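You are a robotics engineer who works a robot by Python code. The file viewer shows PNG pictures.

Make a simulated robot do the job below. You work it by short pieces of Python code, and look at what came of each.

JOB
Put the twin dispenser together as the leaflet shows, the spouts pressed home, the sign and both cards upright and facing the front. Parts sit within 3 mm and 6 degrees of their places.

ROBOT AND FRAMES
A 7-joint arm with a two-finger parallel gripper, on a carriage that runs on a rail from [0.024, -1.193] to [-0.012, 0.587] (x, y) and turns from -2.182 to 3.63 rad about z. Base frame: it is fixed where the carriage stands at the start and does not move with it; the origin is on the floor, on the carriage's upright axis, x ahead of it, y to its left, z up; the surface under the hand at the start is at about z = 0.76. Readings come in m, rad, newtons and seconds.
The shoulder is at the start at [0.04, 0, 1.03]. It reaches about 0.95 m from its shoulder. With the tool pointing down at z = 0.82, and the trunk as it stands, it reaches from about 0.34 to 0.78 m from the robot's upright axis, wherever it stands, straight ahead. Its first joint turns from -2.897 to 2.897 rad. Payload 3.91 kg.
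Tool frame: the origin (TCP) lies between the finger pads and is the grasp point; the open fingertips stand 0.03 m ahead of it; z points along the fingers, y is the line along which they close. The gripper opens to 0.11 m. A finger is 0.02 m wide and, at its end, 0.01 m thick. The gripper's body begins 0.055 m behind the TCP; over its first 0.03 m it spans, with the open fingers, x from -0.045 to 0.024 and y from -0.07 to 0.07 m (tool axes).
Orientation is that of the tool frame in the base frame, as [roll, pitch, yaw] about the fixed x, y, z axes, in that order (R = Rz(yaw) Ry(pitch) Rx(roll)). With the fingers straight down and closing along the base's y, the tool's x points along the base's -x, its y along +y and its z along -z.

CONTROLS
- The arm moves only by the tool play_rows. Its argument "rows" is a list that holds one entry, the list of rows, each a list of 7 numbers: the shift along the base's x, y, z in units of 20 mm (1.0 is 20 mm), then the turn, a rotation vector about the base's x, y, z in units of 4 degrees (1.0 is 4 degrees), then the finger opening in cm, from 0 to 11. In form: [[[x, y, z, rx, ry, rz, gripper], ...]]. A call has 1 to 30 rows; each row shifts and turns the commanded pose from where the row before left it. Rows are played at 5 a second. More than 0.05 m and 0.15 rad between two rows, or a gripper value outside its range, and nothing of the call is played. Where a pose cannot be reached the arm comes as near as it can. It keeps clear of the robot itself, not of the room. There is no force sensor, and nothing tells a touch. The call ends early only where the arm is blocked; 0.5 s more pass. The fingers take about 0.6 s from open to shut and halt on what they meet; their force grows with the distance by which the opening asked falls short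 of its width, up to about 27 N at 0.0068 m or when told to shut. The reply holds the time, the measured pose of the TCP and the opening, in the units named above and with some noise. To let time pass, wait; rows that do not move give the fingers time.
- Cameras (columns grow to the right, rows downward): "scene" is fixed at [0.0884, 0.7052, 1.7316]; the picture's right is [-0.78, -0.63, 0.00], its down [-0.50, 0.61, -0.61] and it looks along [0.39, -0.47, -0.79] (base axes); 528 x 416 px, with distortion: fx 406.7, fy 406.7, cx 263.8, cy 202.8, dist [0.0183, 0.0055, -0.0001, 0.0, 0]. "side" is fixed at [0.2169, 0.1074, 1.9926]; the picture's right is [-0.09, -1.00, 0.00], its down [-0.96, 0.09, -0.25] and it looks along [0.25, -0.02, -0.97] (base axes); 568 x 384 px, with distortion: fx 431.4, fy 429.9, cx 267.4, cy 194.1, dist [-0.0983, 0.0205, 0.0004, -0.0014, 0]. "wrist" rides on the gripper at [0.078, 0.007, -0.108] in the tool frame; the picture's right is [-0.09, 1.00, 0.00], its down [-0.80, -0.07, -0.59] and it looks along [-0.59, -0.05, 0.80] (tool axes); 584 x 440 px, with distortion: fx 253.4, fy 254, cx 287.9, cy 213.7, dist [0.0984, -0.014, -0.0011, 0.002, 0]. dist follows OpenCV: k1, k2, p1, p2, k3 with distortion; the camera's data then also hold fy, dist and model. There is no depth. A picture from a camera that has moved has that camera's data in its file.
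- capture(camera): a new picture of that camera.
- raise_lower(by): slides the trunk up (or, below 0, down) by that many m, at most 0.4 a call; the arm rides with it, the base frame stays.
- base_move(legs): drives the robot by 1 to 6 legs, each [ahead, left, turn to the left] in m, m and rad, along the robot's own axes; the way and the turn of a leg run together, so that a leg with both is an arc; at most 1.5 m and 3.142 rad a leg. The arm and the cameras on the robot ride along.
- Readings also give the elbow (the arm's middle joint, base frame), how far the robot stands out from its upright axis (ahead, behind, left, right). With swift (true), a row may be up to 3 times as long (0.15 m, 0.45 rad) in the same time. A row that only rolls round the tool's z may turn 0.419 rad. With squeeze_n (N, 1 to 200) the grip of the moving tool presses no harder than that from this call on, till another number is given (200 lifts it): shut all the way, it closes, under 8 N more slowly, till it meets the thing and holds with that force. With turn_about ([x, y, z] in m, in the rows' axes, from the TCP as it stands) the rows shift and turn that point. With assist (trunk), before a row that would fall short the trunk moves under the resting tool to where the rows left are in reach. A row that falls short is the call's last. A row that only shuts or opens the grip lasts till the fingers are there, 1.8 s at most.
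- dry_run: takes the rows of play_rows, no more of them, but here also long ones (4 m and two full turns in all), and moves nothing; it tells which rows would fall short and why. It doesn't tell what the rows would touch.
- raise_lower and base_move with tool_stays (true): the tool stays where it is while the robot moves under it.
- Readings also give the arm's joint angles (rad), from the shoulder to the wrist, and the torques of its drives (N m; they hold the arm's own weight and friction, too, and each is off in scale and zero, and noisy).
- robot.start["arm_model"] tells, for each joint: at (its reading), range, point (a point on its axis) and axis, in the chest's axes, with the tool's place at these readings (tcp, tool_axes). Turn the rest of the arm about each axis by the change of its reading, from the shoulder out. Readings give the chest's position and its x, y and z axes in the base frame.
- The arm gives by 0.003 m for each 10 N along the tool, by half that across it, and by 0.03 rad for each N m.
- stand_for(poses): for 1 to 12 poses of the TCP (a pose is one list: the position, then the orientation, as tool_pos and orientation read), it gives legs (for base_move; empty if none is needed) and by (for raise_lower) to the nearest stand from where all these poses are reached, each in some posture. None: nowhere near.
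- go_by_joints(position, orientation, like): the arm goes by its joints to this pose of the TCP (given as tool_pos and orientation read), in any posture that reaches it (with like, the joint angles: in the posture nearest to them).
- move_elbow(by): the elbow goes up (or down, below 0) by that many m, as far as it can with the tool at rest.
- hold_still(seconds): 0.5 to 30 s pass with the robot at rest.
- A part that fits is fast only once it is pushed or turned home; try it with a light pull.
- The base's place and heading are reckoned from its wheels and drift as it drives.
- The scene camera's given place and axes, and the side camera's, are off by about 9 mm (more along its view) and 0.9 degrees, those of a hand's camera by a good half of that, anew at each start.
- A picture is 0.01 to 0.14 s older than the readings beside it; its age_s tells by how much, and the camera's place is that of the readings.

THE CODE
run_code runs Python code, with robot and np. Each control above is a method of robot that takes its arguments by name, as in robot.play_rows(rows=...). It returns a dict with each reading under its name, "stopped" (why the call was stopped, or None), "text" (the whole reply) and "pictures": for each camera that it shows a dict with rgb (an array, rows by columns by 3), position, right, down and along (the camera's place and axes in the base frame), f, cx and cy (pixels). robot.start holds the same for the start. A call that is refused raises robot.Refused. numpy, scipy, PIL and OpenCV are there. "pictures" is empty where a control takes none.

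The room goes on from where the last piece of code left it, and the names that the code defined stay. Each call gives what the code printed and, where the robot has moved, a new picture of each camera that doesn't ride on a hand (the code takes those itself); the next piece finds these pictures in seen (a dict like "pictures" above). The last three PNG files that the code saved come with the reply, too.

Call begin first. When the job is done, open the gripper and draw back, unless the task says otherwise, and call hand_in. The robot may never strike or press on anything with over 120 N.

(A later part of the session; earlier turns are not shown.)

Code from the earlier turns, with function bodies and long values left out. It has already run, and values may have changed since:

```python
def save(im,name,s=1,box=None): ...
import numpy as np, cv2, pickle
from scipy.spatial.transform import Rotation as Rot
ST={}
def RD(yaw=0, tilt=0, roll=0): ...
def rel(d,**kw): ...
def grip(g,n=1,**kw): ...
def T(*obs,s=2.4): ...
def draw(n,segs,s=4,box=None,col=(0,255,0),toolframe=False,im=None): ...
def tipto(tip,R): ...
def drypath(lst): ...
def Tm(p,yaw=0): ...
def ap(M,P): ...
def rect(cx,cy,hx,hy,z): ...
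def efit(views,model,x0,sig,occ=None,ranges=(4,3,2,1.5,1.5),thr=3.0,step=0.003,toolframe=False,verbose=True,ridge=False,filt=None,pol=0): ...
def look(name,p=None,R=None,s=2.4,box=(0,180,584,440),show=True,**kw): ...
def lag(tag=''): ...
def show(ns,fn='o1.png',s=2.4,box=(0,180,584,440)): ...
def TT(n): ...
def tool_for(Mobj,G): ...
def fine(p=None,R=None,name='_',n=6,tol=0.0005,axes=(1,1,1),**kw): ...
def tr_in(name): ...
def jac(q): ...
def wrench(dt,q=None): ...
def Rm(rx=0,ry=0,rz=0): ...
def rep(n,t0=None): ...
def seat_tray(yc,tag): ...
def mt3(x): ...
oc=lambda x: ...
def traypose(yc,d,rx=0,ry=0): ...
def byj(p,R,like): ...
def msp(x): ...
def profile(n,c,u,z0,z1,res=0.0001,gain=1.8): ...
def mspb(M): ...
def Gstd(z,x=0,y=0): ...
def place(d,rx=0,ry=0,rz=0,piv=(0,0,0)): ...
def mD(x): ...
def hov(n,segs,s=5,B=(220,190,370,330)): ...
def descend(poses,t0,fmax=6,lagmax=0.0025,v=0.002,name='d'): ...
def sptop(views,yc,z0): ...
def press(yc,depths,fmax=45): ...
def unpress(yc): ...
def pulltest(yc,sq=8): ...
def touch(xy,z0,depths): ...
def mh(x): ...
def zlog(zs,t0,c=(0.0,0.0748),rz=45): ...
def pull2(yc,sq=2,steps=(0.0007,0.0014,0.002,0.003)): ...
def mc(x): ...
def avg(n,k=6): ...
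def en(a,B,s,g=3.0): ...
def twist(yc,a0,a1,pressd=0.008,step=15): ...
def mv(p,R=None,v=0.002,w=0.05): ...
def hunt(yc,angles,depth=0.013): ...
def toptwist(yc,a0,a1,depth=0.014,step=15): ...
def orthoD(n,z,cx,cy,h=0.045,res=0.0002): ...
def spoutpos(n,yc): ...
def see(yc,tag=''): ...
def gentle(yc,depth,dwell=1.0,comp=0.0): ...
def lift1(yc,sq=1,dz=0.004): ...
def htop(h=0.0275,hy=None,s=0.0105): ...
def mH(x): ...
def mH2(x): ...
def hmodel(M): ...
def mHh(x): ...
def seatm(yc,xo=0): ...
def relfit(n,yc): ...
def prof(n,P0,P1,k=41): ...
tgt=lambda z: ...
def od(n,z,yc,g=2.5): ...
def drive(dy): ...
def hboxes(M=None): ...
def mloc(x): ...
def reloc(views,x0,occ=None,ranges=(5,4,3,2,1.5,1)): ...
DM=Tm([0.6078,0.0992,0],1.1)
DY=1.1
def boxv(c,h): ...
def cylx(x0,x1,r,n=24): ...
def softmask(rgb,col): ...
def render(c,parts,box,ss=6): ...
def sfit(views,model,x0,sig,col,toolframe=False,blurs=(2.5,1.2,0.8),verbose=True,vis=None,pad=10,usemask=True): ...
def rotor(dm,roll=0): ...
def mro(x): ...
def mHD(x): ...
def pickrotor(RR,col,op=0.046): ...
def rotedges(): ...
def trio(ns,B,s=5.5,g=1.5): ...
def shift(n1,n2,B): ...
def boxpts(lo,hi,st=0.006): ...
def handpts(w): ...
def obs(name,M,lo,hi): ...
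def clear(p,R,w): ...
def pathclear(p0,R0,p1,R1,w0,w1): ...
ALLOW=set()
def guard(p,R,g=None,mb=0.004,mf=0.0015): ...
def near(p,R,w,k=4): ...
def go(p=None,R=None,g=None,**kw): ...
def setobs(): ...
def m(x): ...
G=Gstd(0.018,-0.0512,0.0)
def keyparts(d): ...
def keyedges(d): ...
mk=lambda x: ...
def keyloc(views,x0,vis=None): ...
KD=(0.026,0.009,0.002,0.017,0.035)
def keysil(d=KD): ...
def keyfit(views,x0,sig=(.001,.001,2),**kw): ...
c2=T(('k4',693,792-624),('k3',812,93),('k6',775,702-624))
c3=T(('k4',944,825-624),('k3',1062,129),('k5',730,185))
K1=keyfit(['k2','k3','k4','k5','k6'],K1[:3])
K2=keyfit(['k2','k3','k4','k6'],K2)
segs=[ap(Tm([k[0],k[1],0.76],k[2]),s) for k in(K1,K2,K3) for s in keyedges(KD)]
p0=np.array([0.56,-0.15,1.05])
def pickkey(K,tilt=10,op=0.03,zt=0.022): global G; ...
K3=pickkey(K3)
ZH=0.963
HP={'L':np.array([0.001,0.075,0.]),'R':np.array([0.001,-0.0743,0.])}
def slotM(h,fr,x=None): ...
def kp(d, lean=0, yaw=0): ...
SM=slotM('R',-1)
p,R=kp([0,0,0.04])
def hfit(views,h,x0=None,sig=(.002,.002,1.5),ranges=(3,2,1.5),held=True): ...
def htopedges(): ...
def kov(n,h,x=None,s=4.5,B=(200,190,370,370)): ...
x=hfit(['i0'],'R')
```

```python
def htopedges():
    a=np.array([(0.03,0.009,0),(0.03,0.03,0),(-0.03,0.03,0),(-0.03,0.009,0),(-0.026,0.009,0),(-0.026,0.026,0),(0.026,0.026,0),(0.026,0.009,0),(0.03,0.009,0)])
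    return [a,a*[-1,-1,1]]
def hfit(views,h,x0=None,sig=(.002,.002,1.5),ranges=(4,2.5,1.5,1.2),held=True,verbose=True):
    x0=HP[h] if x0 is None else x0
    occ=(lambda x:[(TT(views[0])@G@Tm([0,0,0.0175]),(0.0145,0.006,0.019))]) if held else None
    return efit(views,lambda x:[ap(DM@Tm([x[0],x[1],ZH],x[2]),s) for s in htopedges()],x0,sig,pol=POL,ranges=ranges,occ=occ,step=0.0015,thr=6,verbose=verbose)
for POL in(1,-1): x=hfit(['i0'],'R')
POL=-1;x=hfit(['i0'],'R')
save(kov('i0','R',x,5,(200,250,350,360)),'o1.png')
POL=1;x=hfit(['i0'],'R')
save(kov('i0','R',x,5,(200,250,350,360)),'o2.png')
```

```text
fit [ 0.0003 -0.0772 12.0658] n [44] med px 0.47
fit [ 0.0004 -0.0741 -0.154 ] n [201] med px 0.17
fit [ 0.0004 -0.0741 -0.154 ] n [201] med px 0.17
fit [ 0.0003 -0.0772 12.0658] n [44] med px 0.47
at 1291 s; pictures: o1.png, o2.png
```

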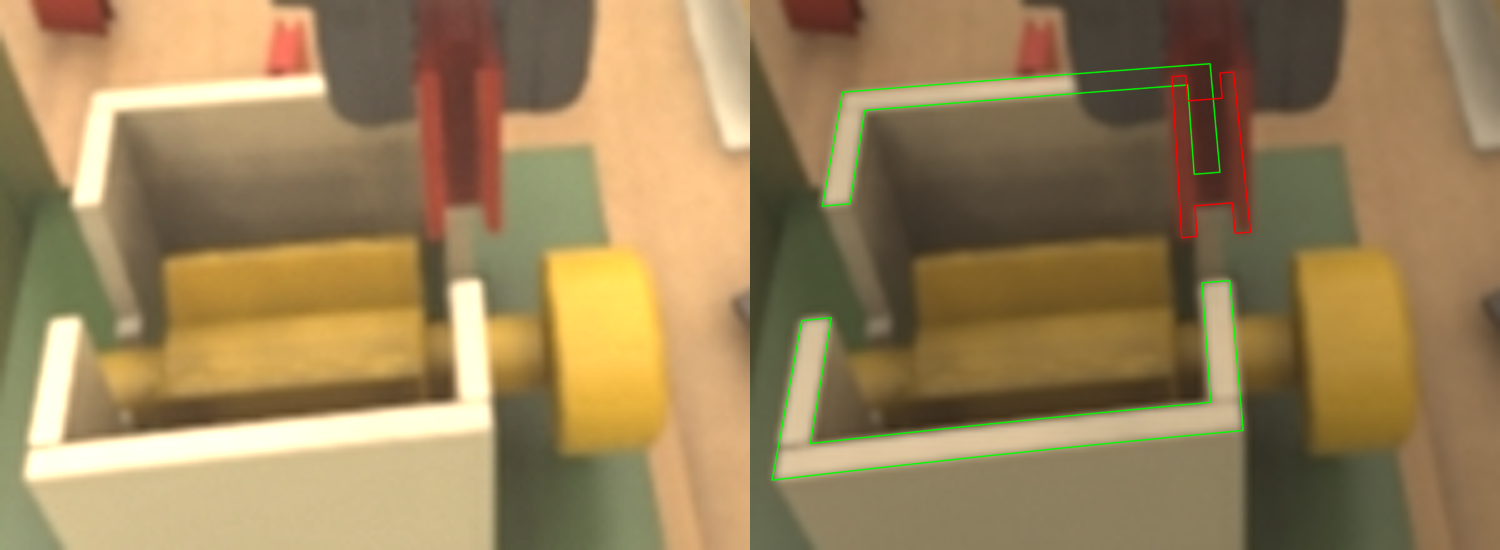

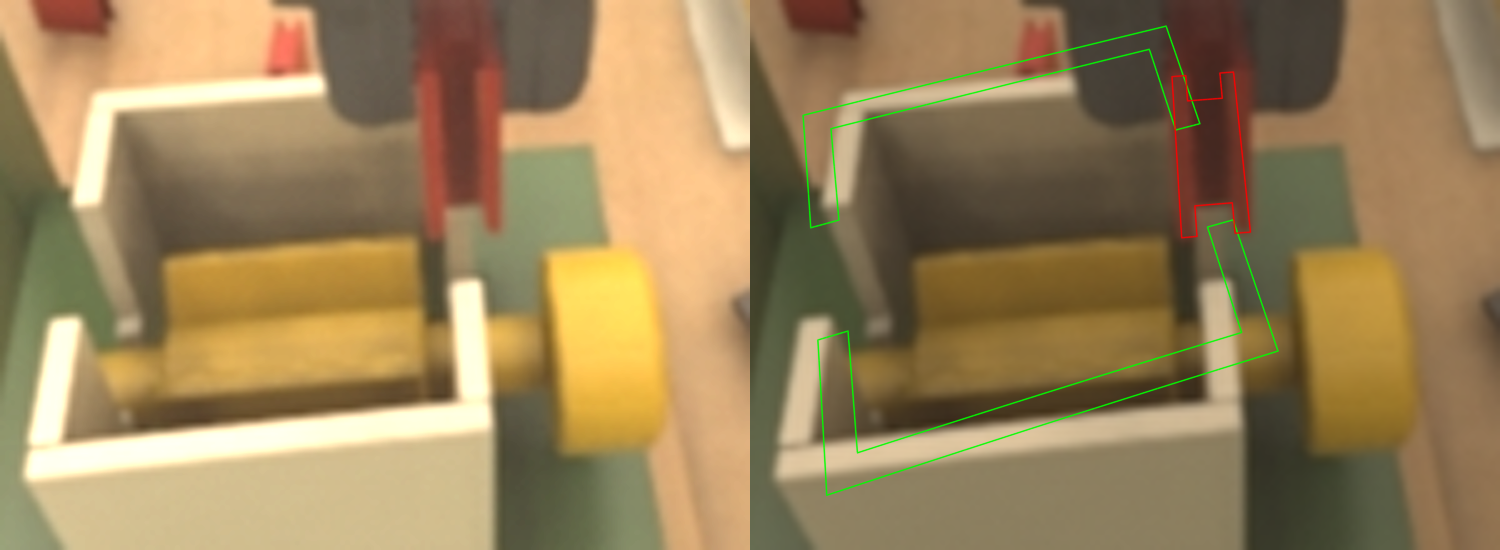

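```python
POL=-1
HP['R']=np.array([0.0004,-0.0741,-0.15]);SM=slotM('R',-1)
def krel(n,h,fr,t0=None,pr=True):
    x=hfit([n],h,verbose=False);S=slotM(h,fr,x);m=np.linalg.inv(S)@TT(n)@G
    c=ap(m,[-0.0085,0,0])+[0.0085,0,0];f=ap(m,[0.0085,0,0])-[0.0085,0,0];e=Rot.from_matrix(m[:3,:3]).as_euler('xyz',degrees=True)
    if pr: print(n,'near',(c*1000).round(2),'far',(f*1000).round(2),'deg',e.round(2),'hou',(x*[1000,1000,1]).round(2),'F',wrench(ST['tau']-t0)[:3].round(1) if t0 is not None else '')
    return c,f,e,x
look('i1',*kp([0.002,0,0.012],10),show=False,v=0.005,w=0.05);krel('i1','R',-1)
t0=ST['tau'].copy()
for z in(0.009,0.007,0.005,0.004,0.003):
    look('i1',*kp([0.002,0,z],10),show=False);c,f,e,x=krel('i1','R',-1,t0)
save(kov('i1','R',x,6,(215,250,340,360)),'o1.png')
```

```text
i1 near [ 2.2  -0.21 12.29] far [ 1.94 -0.26 15.24] deg [  0.1  -10.01  -0.17] hou [  0.37 -73.54  -0.13] F 
i1 near [ 2.21 -0.22  8.22] far [ 1.95 -0.25 11.16] deg [ 0.06 -9.98 -0.08] hou [  0.74 -73.98  -0.21] F [-1.1 -0.2  0.5]
i1 near [ 2.35 -0.14  6.51] far [ 2.1  -0.15  9.46] deg [ 0.09 -9.99 -0.03] hou [  0.65 -74.39  -0.31] F [-0.9 -0.7  0.2]
i1 near [ 2.33 -0.51  4.15] far [ 2.07 -0.55  7.11] deg [  0.11 -10.02  -0.13] hou [  0.2  -74.76  -0.19] F [-1.7 -0.8  0.4]
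i1 near [ 2.42 -0.48  3.03] far [ 2.16 -0.51  5.98] deg [  0.05 -10.01  -0.13] hou [  0.2  -74.93  -0.18] F [-0.3 -0.   0.4]
i1 near [ 2.05 -0.71  2.52] far [ 1.79 -0.75  5.47] deg [  0.06 -10.01  -0.11] hou [ -0.05 -74.06  -0.2 ] F [-0.3 -0.3  0.1]
at 1298 s; pictures: scene, side, o1.png
```

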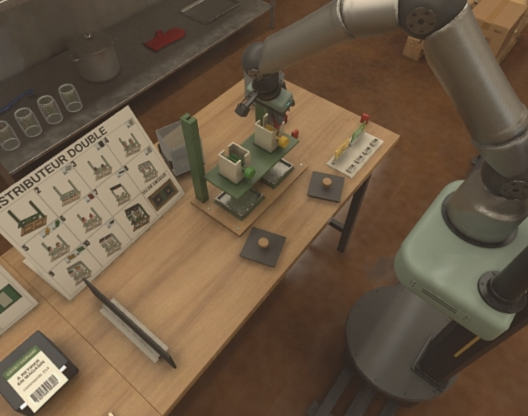

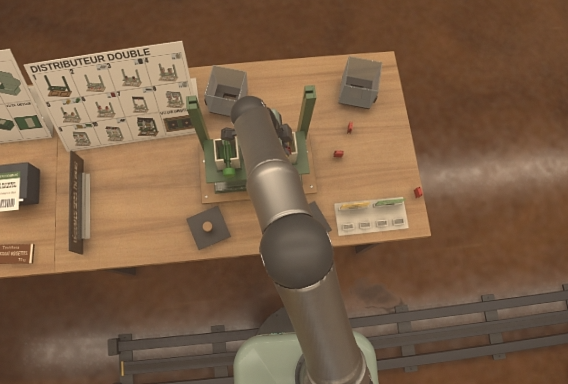

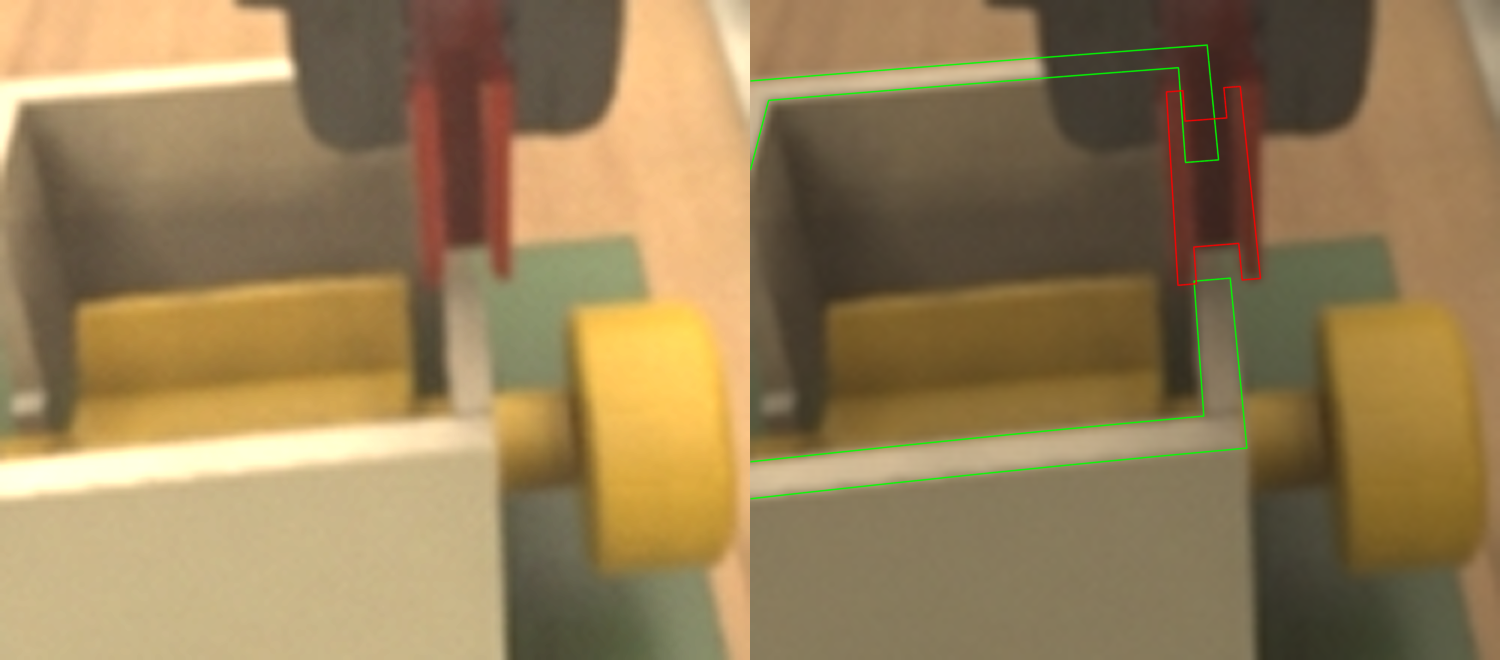

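```python
OFF=np.zeros(3)
def kstep(d,lean,h,fr,t0,n='i1',yaw=0):
    look(n,*kp(np.array(d)+OFF,lean,yaw),show=False,v=0.003,w=0.03);return krel(n,h,fr,t0)
def kservo(d,lean,h,fr,t0,tol=(0.0006,0.00022),n=7,k=0.7):
    for i in range(n):
        c,f,e,x=kstep(d,lean,h,fr,t0);er=np.array(d[:2])-c[:2]
        if (np.abs(er)<tol).all(): return True
        OFF[:2]+=k*er*(np.abs(er)>np.array(tol)*0.7)
    return False
OFF[1]=0.0005
print(kservo([0.002,0,0.0025],10,'R',-1,t0),OFF)
save(kov('i1','R',krel('i1','R',-1,pr=False)[3],6,(215,250,340,360)),'o1.png')
```

```text
i1 near [ 1.3  -0.03  2.68] far [ 1.05 -0.04  5.62] deg [ 0.06 -9.97 -0.05] hou [  0.92 -74.26  -0.25] F [ 0.1 -0.2 -0.3]
i1 near [ 1.92 -0.73  1.61] far [ 1.66 -0.77  4.57] deg [  0.12 -10.03  -0.11] hou [  0.65 -74.1   -0.2 ] F [-0.5 -0.4  0.1]
i1 near [ 2.39 -0.57  1.01] far [ 2.13 -0.59  3.97] deg [  0.12 -10.03  -0.09] hou [  0.31 -73.65  -0.22] F [-0.7 -0.4  0.8]
i1 near [ 2.45 -0.54  0.96] far [ 2.19 -0.56  3.92] deg [  0.12 -10.03  -0.07] hou [  0.3  -73.54  -0.24] F [-0.5 -0.3  0.5]
i1 near [1.79 0.48 1.98] far [1.53 0.47 4.94] deg [  0.11 -10.03  -0.05] hou [  0.79 -74.38  -0.3 ] F [ 0.9 -0.3 -0.5]
i1 near [1.78 0.51 2.05] far [1.52 0.51 5.01] deg [  0.12 -10.03  -0.01] hou [  0.8  -74.39  -0.34] F [-0.5 -0.1  0.1]
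i1 near [ 2.71 -0.1   1.64] far [ 2.46 -0.11  4.58] deg [ 0.12 -9.98 -0.03] hou [  0.46 -73.87  -0.31] F [-1.4 -0.5  0.4]
False [-0.0003  0.0011  0.    ]
at 1304 s; pictures: scene, side, o1.png
```

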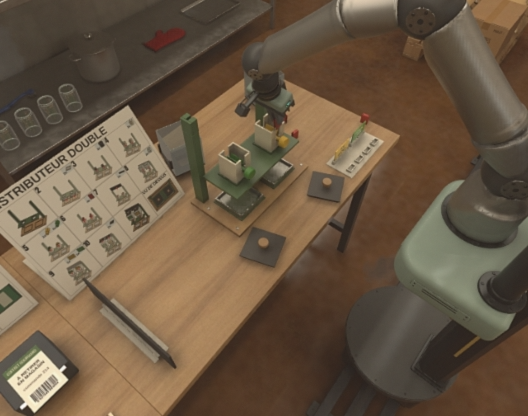

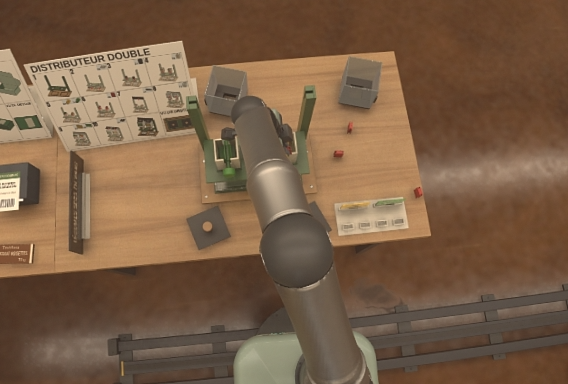

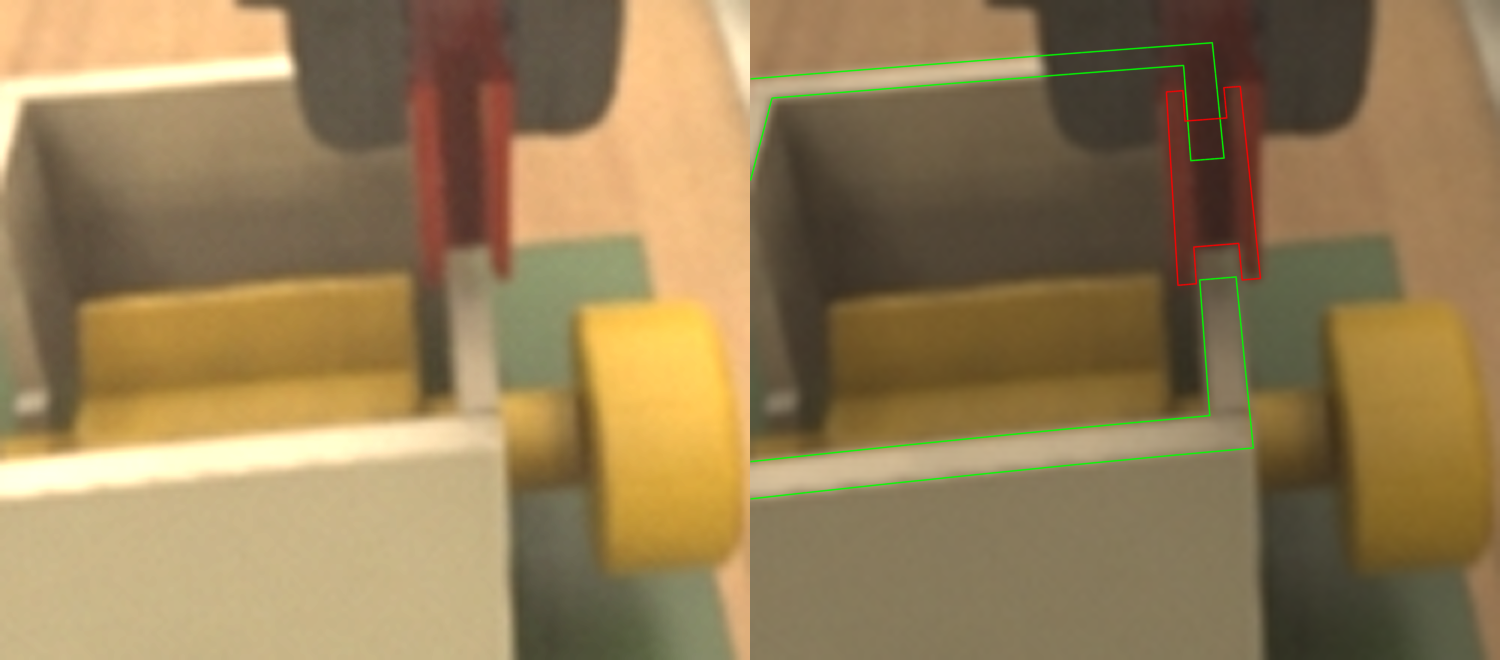

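```python
c,f,e,x=kstep([0.0015,0,0.0],10,'R',-1,t0,'i2')
print(shift('g4','i2',(283,266,302,290)))
save(kov('i2','R',x,6,(215,250,340,360)),'o1.png')
```

```text
i2 near [ 1.86  0.26 -0.11] far [1.6  0.29 2.84] deg [ 0.12 -9.99  0.1 ] hou [  0.93 -74.05  -0.4 ] F [ 0.1 -0.4 -0.1]
(array([-0.25 , -0.625]), 0.839)
at 1305 s; pictures: scene, side, o1.png
```

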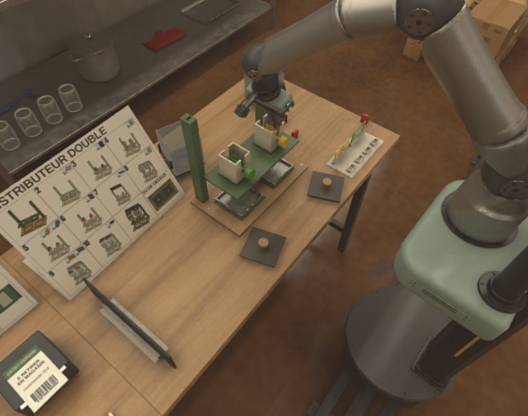

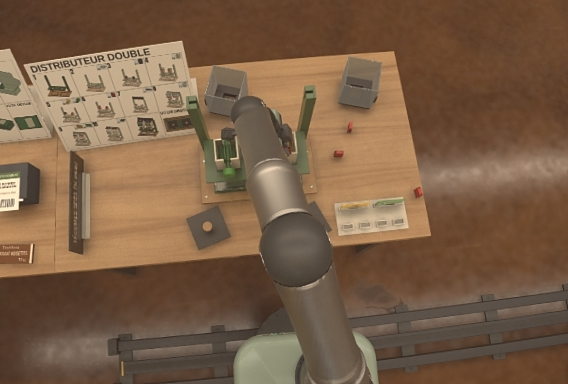

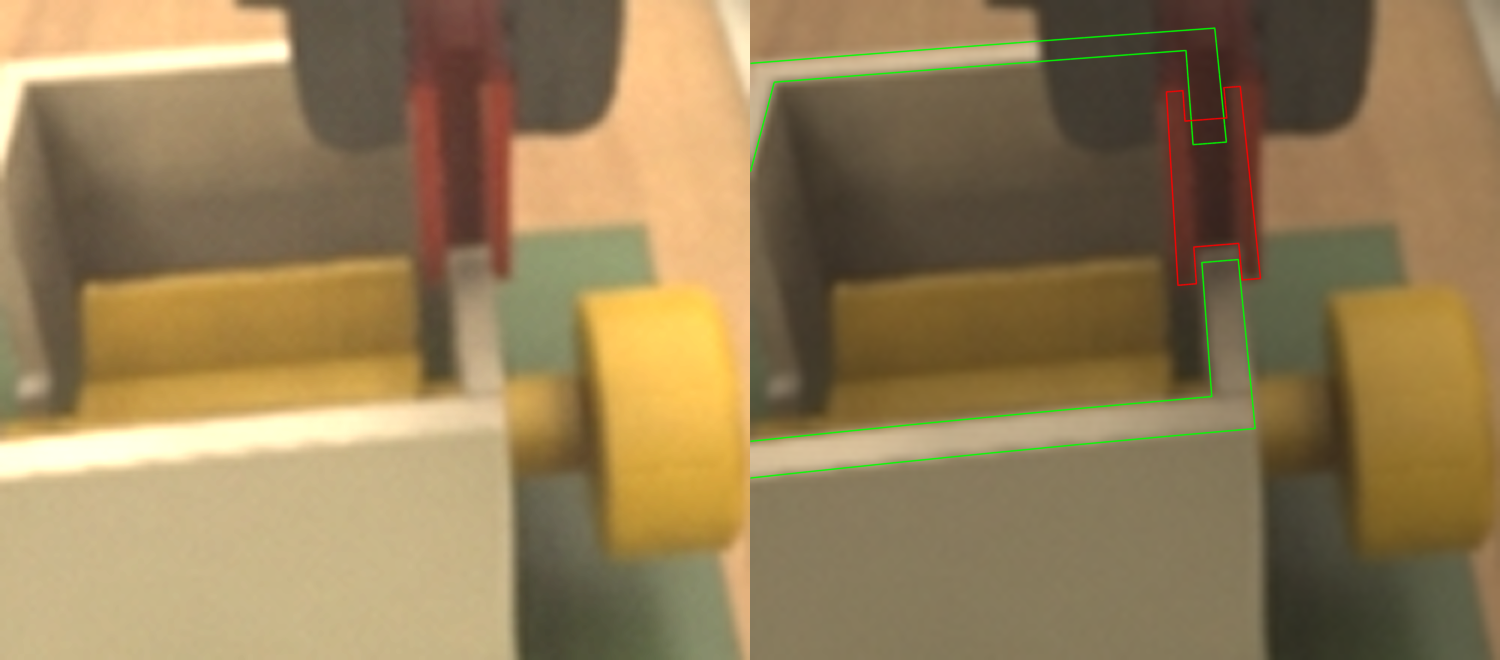

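```python
OFF[1]-=0.00015
c,f,e,x=kstep([0.001,0,-0.0018],10,'R',-1,t0,'i3')
OFF[0]+=(0.001-c[0])*0.7
c,f,e,x=kstep([0.0,0,-0.002],10,'R',-1,t0,'i3')
OFF[0]+=(0.0-c[0])*0.7
c,f,e,x=kstep([-0.0001,0,-0.002],7,'R',-1,t0,'i3')
print(shift('i2','i3',(283,266,302,285)))
save(kov('i3','R',x,6,(215,250,340,360)),'o1.png')
```

```text
i3 near [ 1.18 -0.45 -2.27] far [ 0.92 -0.43  0.68] deg [  0.1  -10.01   0.07] hou [  0.89 -73.57  -0.4 ] F [-0.2 -0.6  0.1]
i3 near [ 0.2   0.08 -1.9 ] far [-0.06  0.12  1.05] deg [  0.07 -10.     0.13] hou [  0.76 -73.78  -0.39] F [ 0.8 -0.1  0.1]
i3 near [ 0.27  0.12 -1.92] far [0.14 0.1  0.17] deg [ 0.15 -7.08 -0.06] hou [  1.38 -72.43  -0.24] F [ 0.5 -1.1  0.3]
(array([ 0. , -0.5]), 0.973)
at 1308 s; pictures: scene, side, o1.png
```

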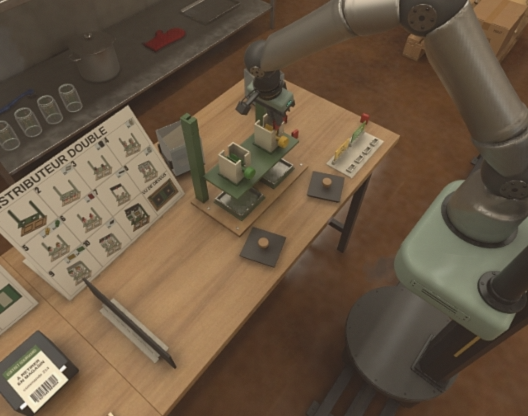

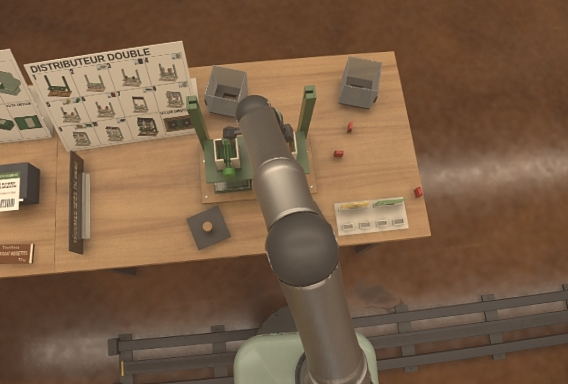

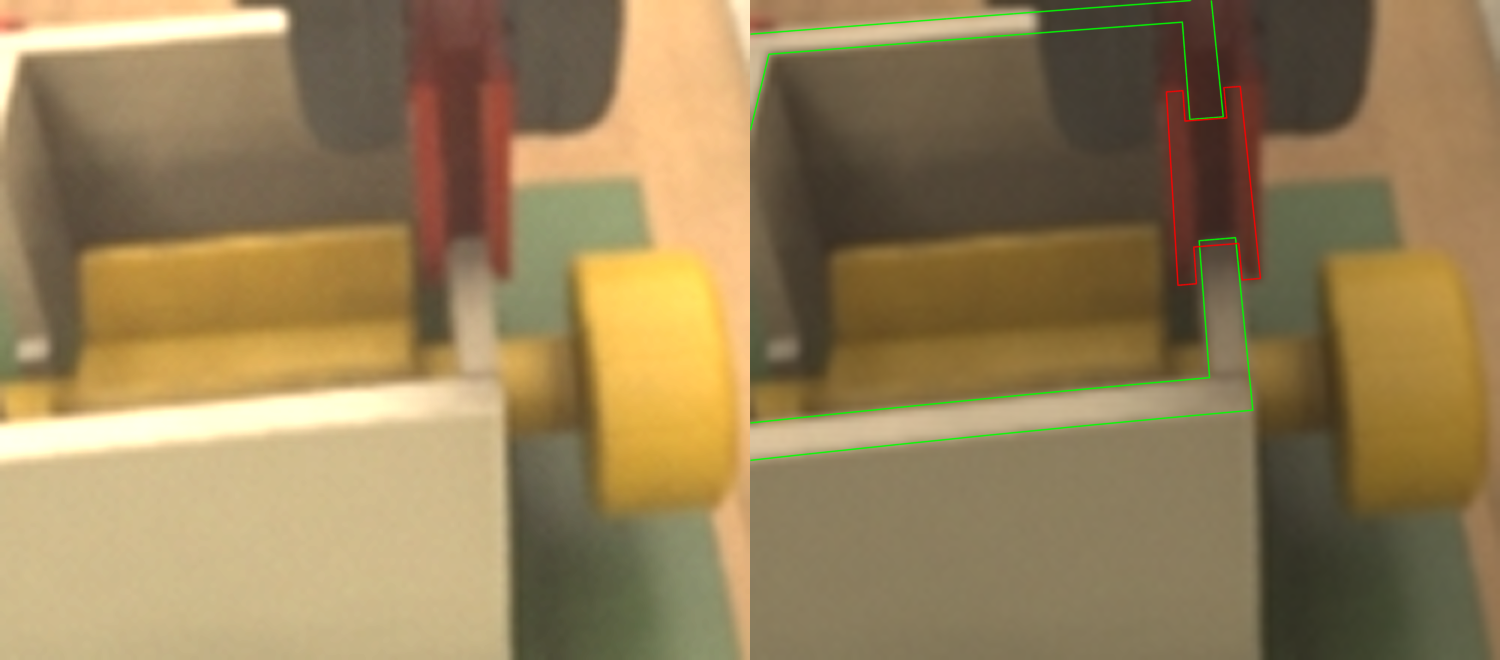

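```python
for d,l in(([0.0001,0,-0.002],4),([0.0003,0,-0.0025],1.5),([0.0005,0,-0.004],0),([0.0005,0,-0.007],0)):
    c,f,e,x=kstep(d,l,'R',-1,t0,'i4')
    if wrench(ST['tau']-t0)[2]>4: print('contact');break
print(shift('i2','i4',(283,262,302,275)))
save(kov('i4','R',x,6,(215,240,340,350)),'o1.png')
```

```text
i4 near [-0.16 -0.07 -1.64] far [-0.19 -0.11 -0.49] deg [ 0.13 -3.89 -0.13] hou [  0.87 -73.46  -0.28] F [-1.2 -1.5  0.3]
i4 near [ 0.03 -0.5  -2.68] far [ 0.03 -0.33 -2.21] deg [ 0.17 -1.57  0.56] hou [  0.37 -73.48  -0.95] F [-2.2 -1.7  1.1]
i4 near [-0.41 -0.68 -3.94] far [-0.41 -0.55 -3.97] deg [0.1  0.12 0.43] hou [  0.51 -74.59  -0.83] F [-1.  -1.9  0.8]
i4 near [-0.13 -0.57 -8.41] far [-0.13 -0.46 -8.46] deg [-0.02  0.17  0.38] hou [  0.27 -74.48  -0.81] F [ 0.9 -0.9 -0.4]
(array([0.  , 0.25]), 0.943)
at 1313 s; pictures: scene, side, o1.png
```

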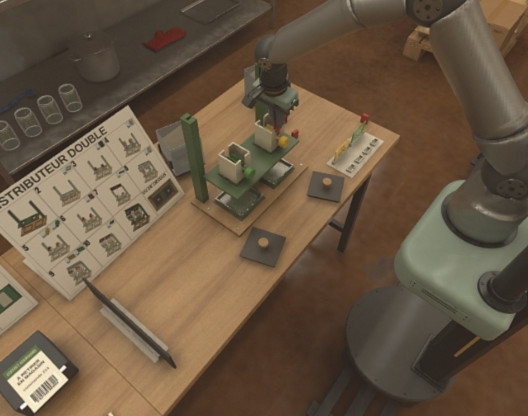

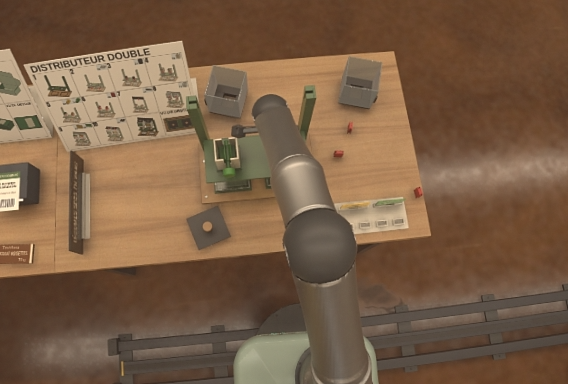

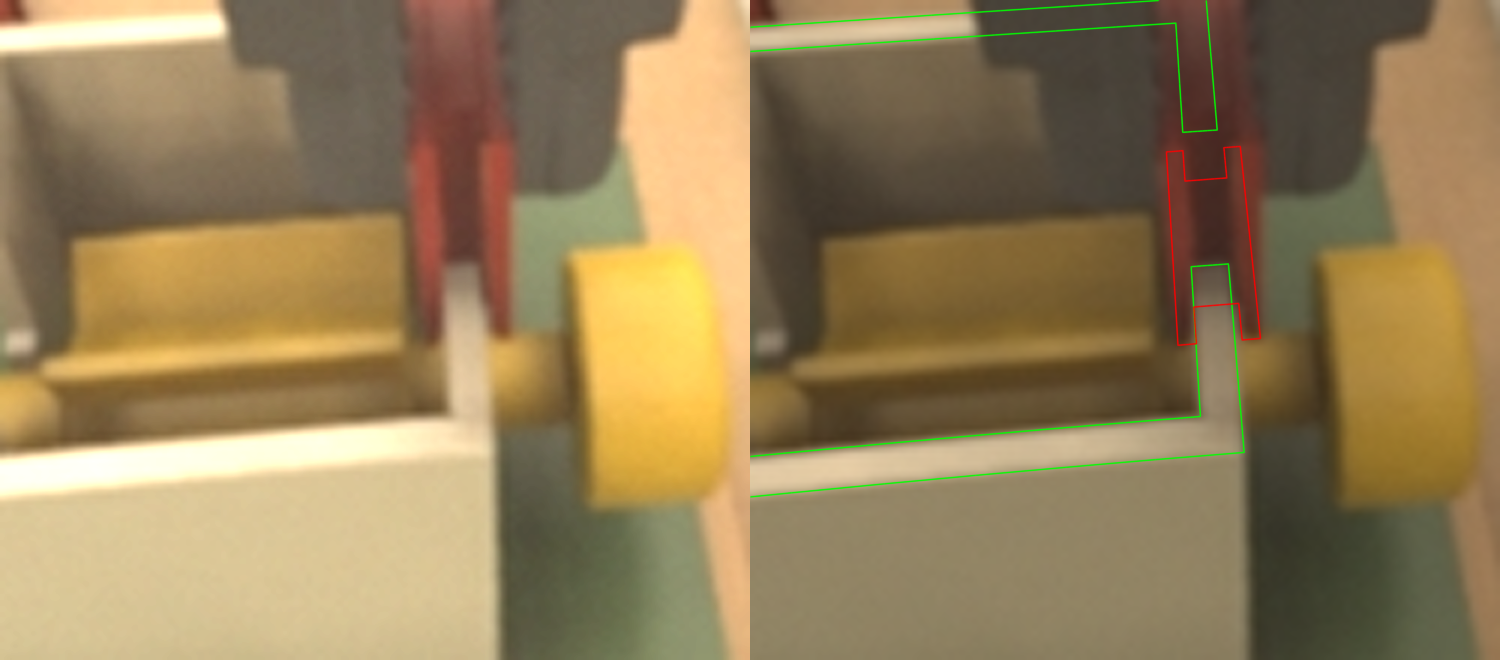

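```python
def kslide(h,fr,t0,zs=(-0.012,-0.018,-0.024,-0.030,-0.033,-0.0345,-0.036)):
    c=krel('i4',h,fr,pr=False)[0]
    for z in zs:
        OFF[:2]+=np.clip(-0.6*c[:2],-0.0005,0.0005)*(np.abs(c[:2])>0.0003)
        c,f,e,x=kstep([0.0005,0,z],0,h,fr,t0,'i4')
        if wrench(ST['tau']-t0)[2]>3.5: print('contact');break
    return c,x
c,x=kslide('R',-1,t0)
print(shift('i2','i4',(286,232,302,245)))
save(kov('i4','R',x,5,(200,200,350,330)),'o1.png')
```

```text
i4 near [ -0.2   -0.2  -13.02] far [ -0.2   -0.15 -13.07] deg [-0.02  0.16  0.18] hou [  0.79 -74.09  -0.62] F [ 0.5 -0.7  0. ]
i4 near [ -0.02  -0.05 -19.52] far [ -0.02   0.01 -19.57] deg [-0.    0.18  0.23] hou [  0.3  -73.8   -0.65] F [ 0.3 -0.3  0.2]
i4 near [ -0.01   0.06 -24.28] far [ -0.01   0.04 -24.32] deg [ 0.    0.12 -0.06] hou [  0.91 -73.44  -0.36] F [ 0.9 -1.2  0.1]
i4 near [ -0.09   0.16 -29.65] far [ -0.09   0.16 -29.69] deg [-0.    0.15 -0.01] hou [  0.75 -73.58  -0.4 ] F [ 1.1 -0.7 -0.2]
i4 near [ -0.17   0.12 -33.41] far [ -0.17   0.12 -33.45] deg [-0.02  0.13  0.01] hou [  0.74 -74.03  -0.43] F [ 2.  -1.2  0.6]
i4 near [ -0.31   0.08 -34.04] far [ -0.31   0.07 -34.08] deg [ 0.05  0.16 -0.04] hou [  0.85 -73.72  -0.38] F [ 1.8 -0.6  0.7]
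i4 near [ -0.11   0.18 -34.3 ] far [ -0.11   0.18 -34.35] deg [ 0.03  0.17 -0.01] hou [  0.88 -74.06  -0.35] F [-0.9  0.9  4.5]
contact
(array([ 0.625, -1.5  ]), 0.94)
at 1321 s; pictures: scene, side, o1.png
```

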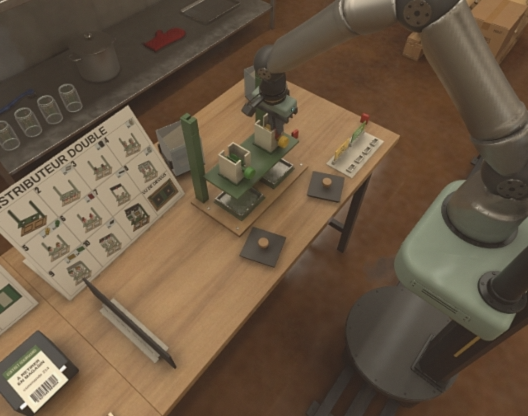

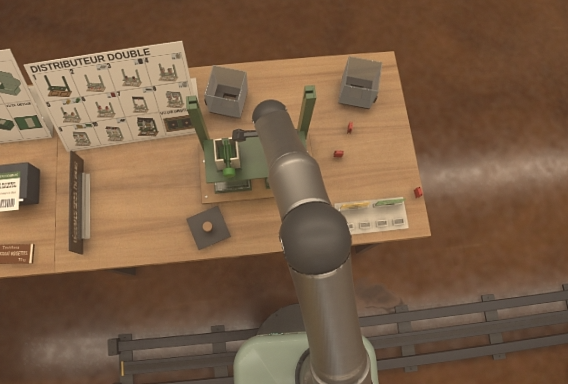

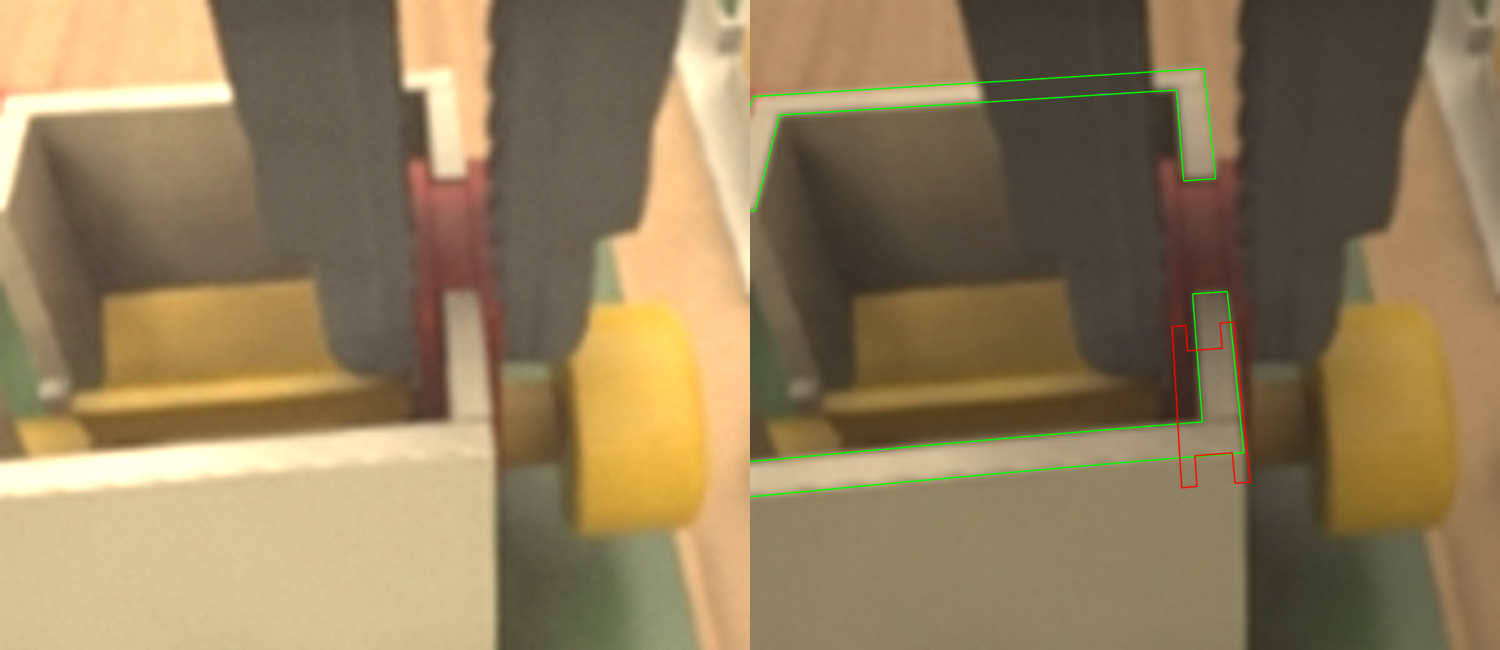

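```python
def krelease(h):
    grip(0.02,2);rel([0,0,0.03],v=0.01,quiet=True);rel([0,0,0.03],v=0.02,quiet=True,g=0.05);look('j',show=False)
    x=hfit(['j'],h,held=False);HP[h]=x
    save(kov('j',h,x,3.3,(170,200,400,400))[:,:759],'o2.png')
krelease('R')
go([0.53,-0.05,1.06],RD(-45,10),g=0.03,quiet=True);go([0.56,-0.2,1.04],RD(-10,10),quiet=True);go([0.68,-0.2,0.95],quiet=True)
K2=pickkey(K2)
```

```text
grip -> 0.0199
fit [ 0.0007 -0.0742 -0.2852] n [221] med px 0.09
fine g1 [ 0.713  -0.1927  0.8339] off mm [ 0.8 -0.5  0.4] deg [ 0.13  0.14 -0.22] it 1 w 0.0297
fit [  0.7172  -0.1929 -11.8998] n [101, 98] med px 0.27
Traceback (most recent call last):
  File "code120", line 7, in <module>
    K2=pickkey(K2)
  File "code111", line 9, in pickkey
    fine(P(K,0.0),R,'g2',v=0.006,n=3);avg('g2',3)
    ~~~~^^^^^^^^^^^^^^^^^^^^^^^^^^^^^
  File "code30", line 3, in fine
    look(name,p,R,show=False,**kw)
    ~~~~^^^^^^^^^^^^^^^^^^^^^^^^^^
Halt: guard (mm): {'b:binB': np.float64(-5.6)}
at 1336 s; pictures: scene, side, o2.png
```

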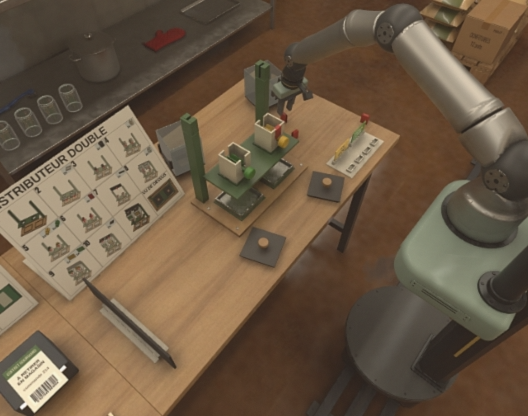

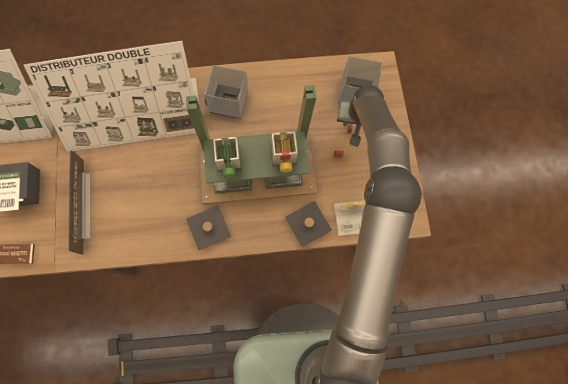

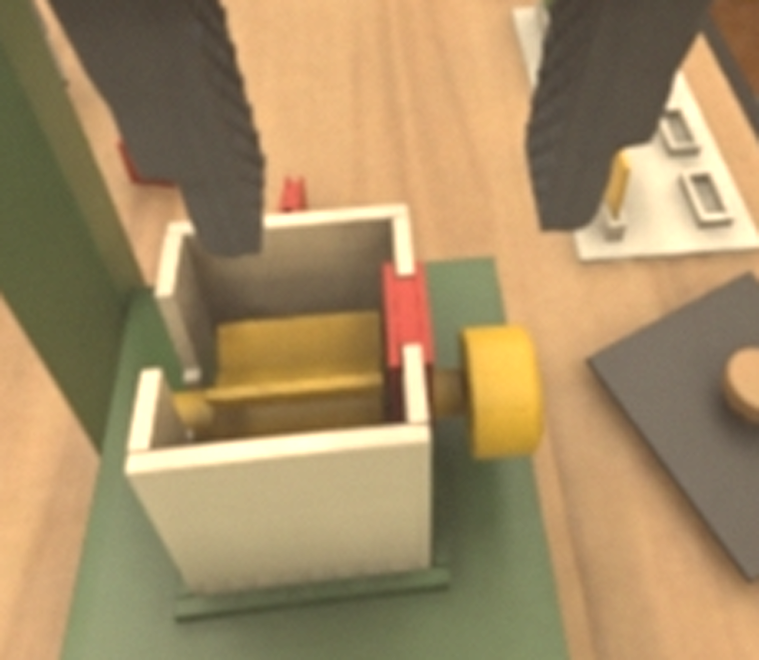

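```python
go([0.68,-0.2,0.88],v=0.02,quiet=True);go([0.68,-0.2,0.98],g=0.1,quiet=True)
look('n1',[0.74,-0.22,0.98],RD(0,15),show=False);avg('n1',3)
look('n2',[0.79,-0.22,0.99],RD(0,5),show=False);avg('n2',3)
look('n3',[0.74,-0.30,0.97],RD(25,20),show=False);avg('n3',3)
look('n4',[0.70,-0.24,0.90],RD(0,35),show=False);avg('n4',3)
show(['n1','n2'],'o1.png');show(['n3','n4'],'o2.png')
```

```text
at 1345 s; pictures: scene, side, o1.png, o2.png
```

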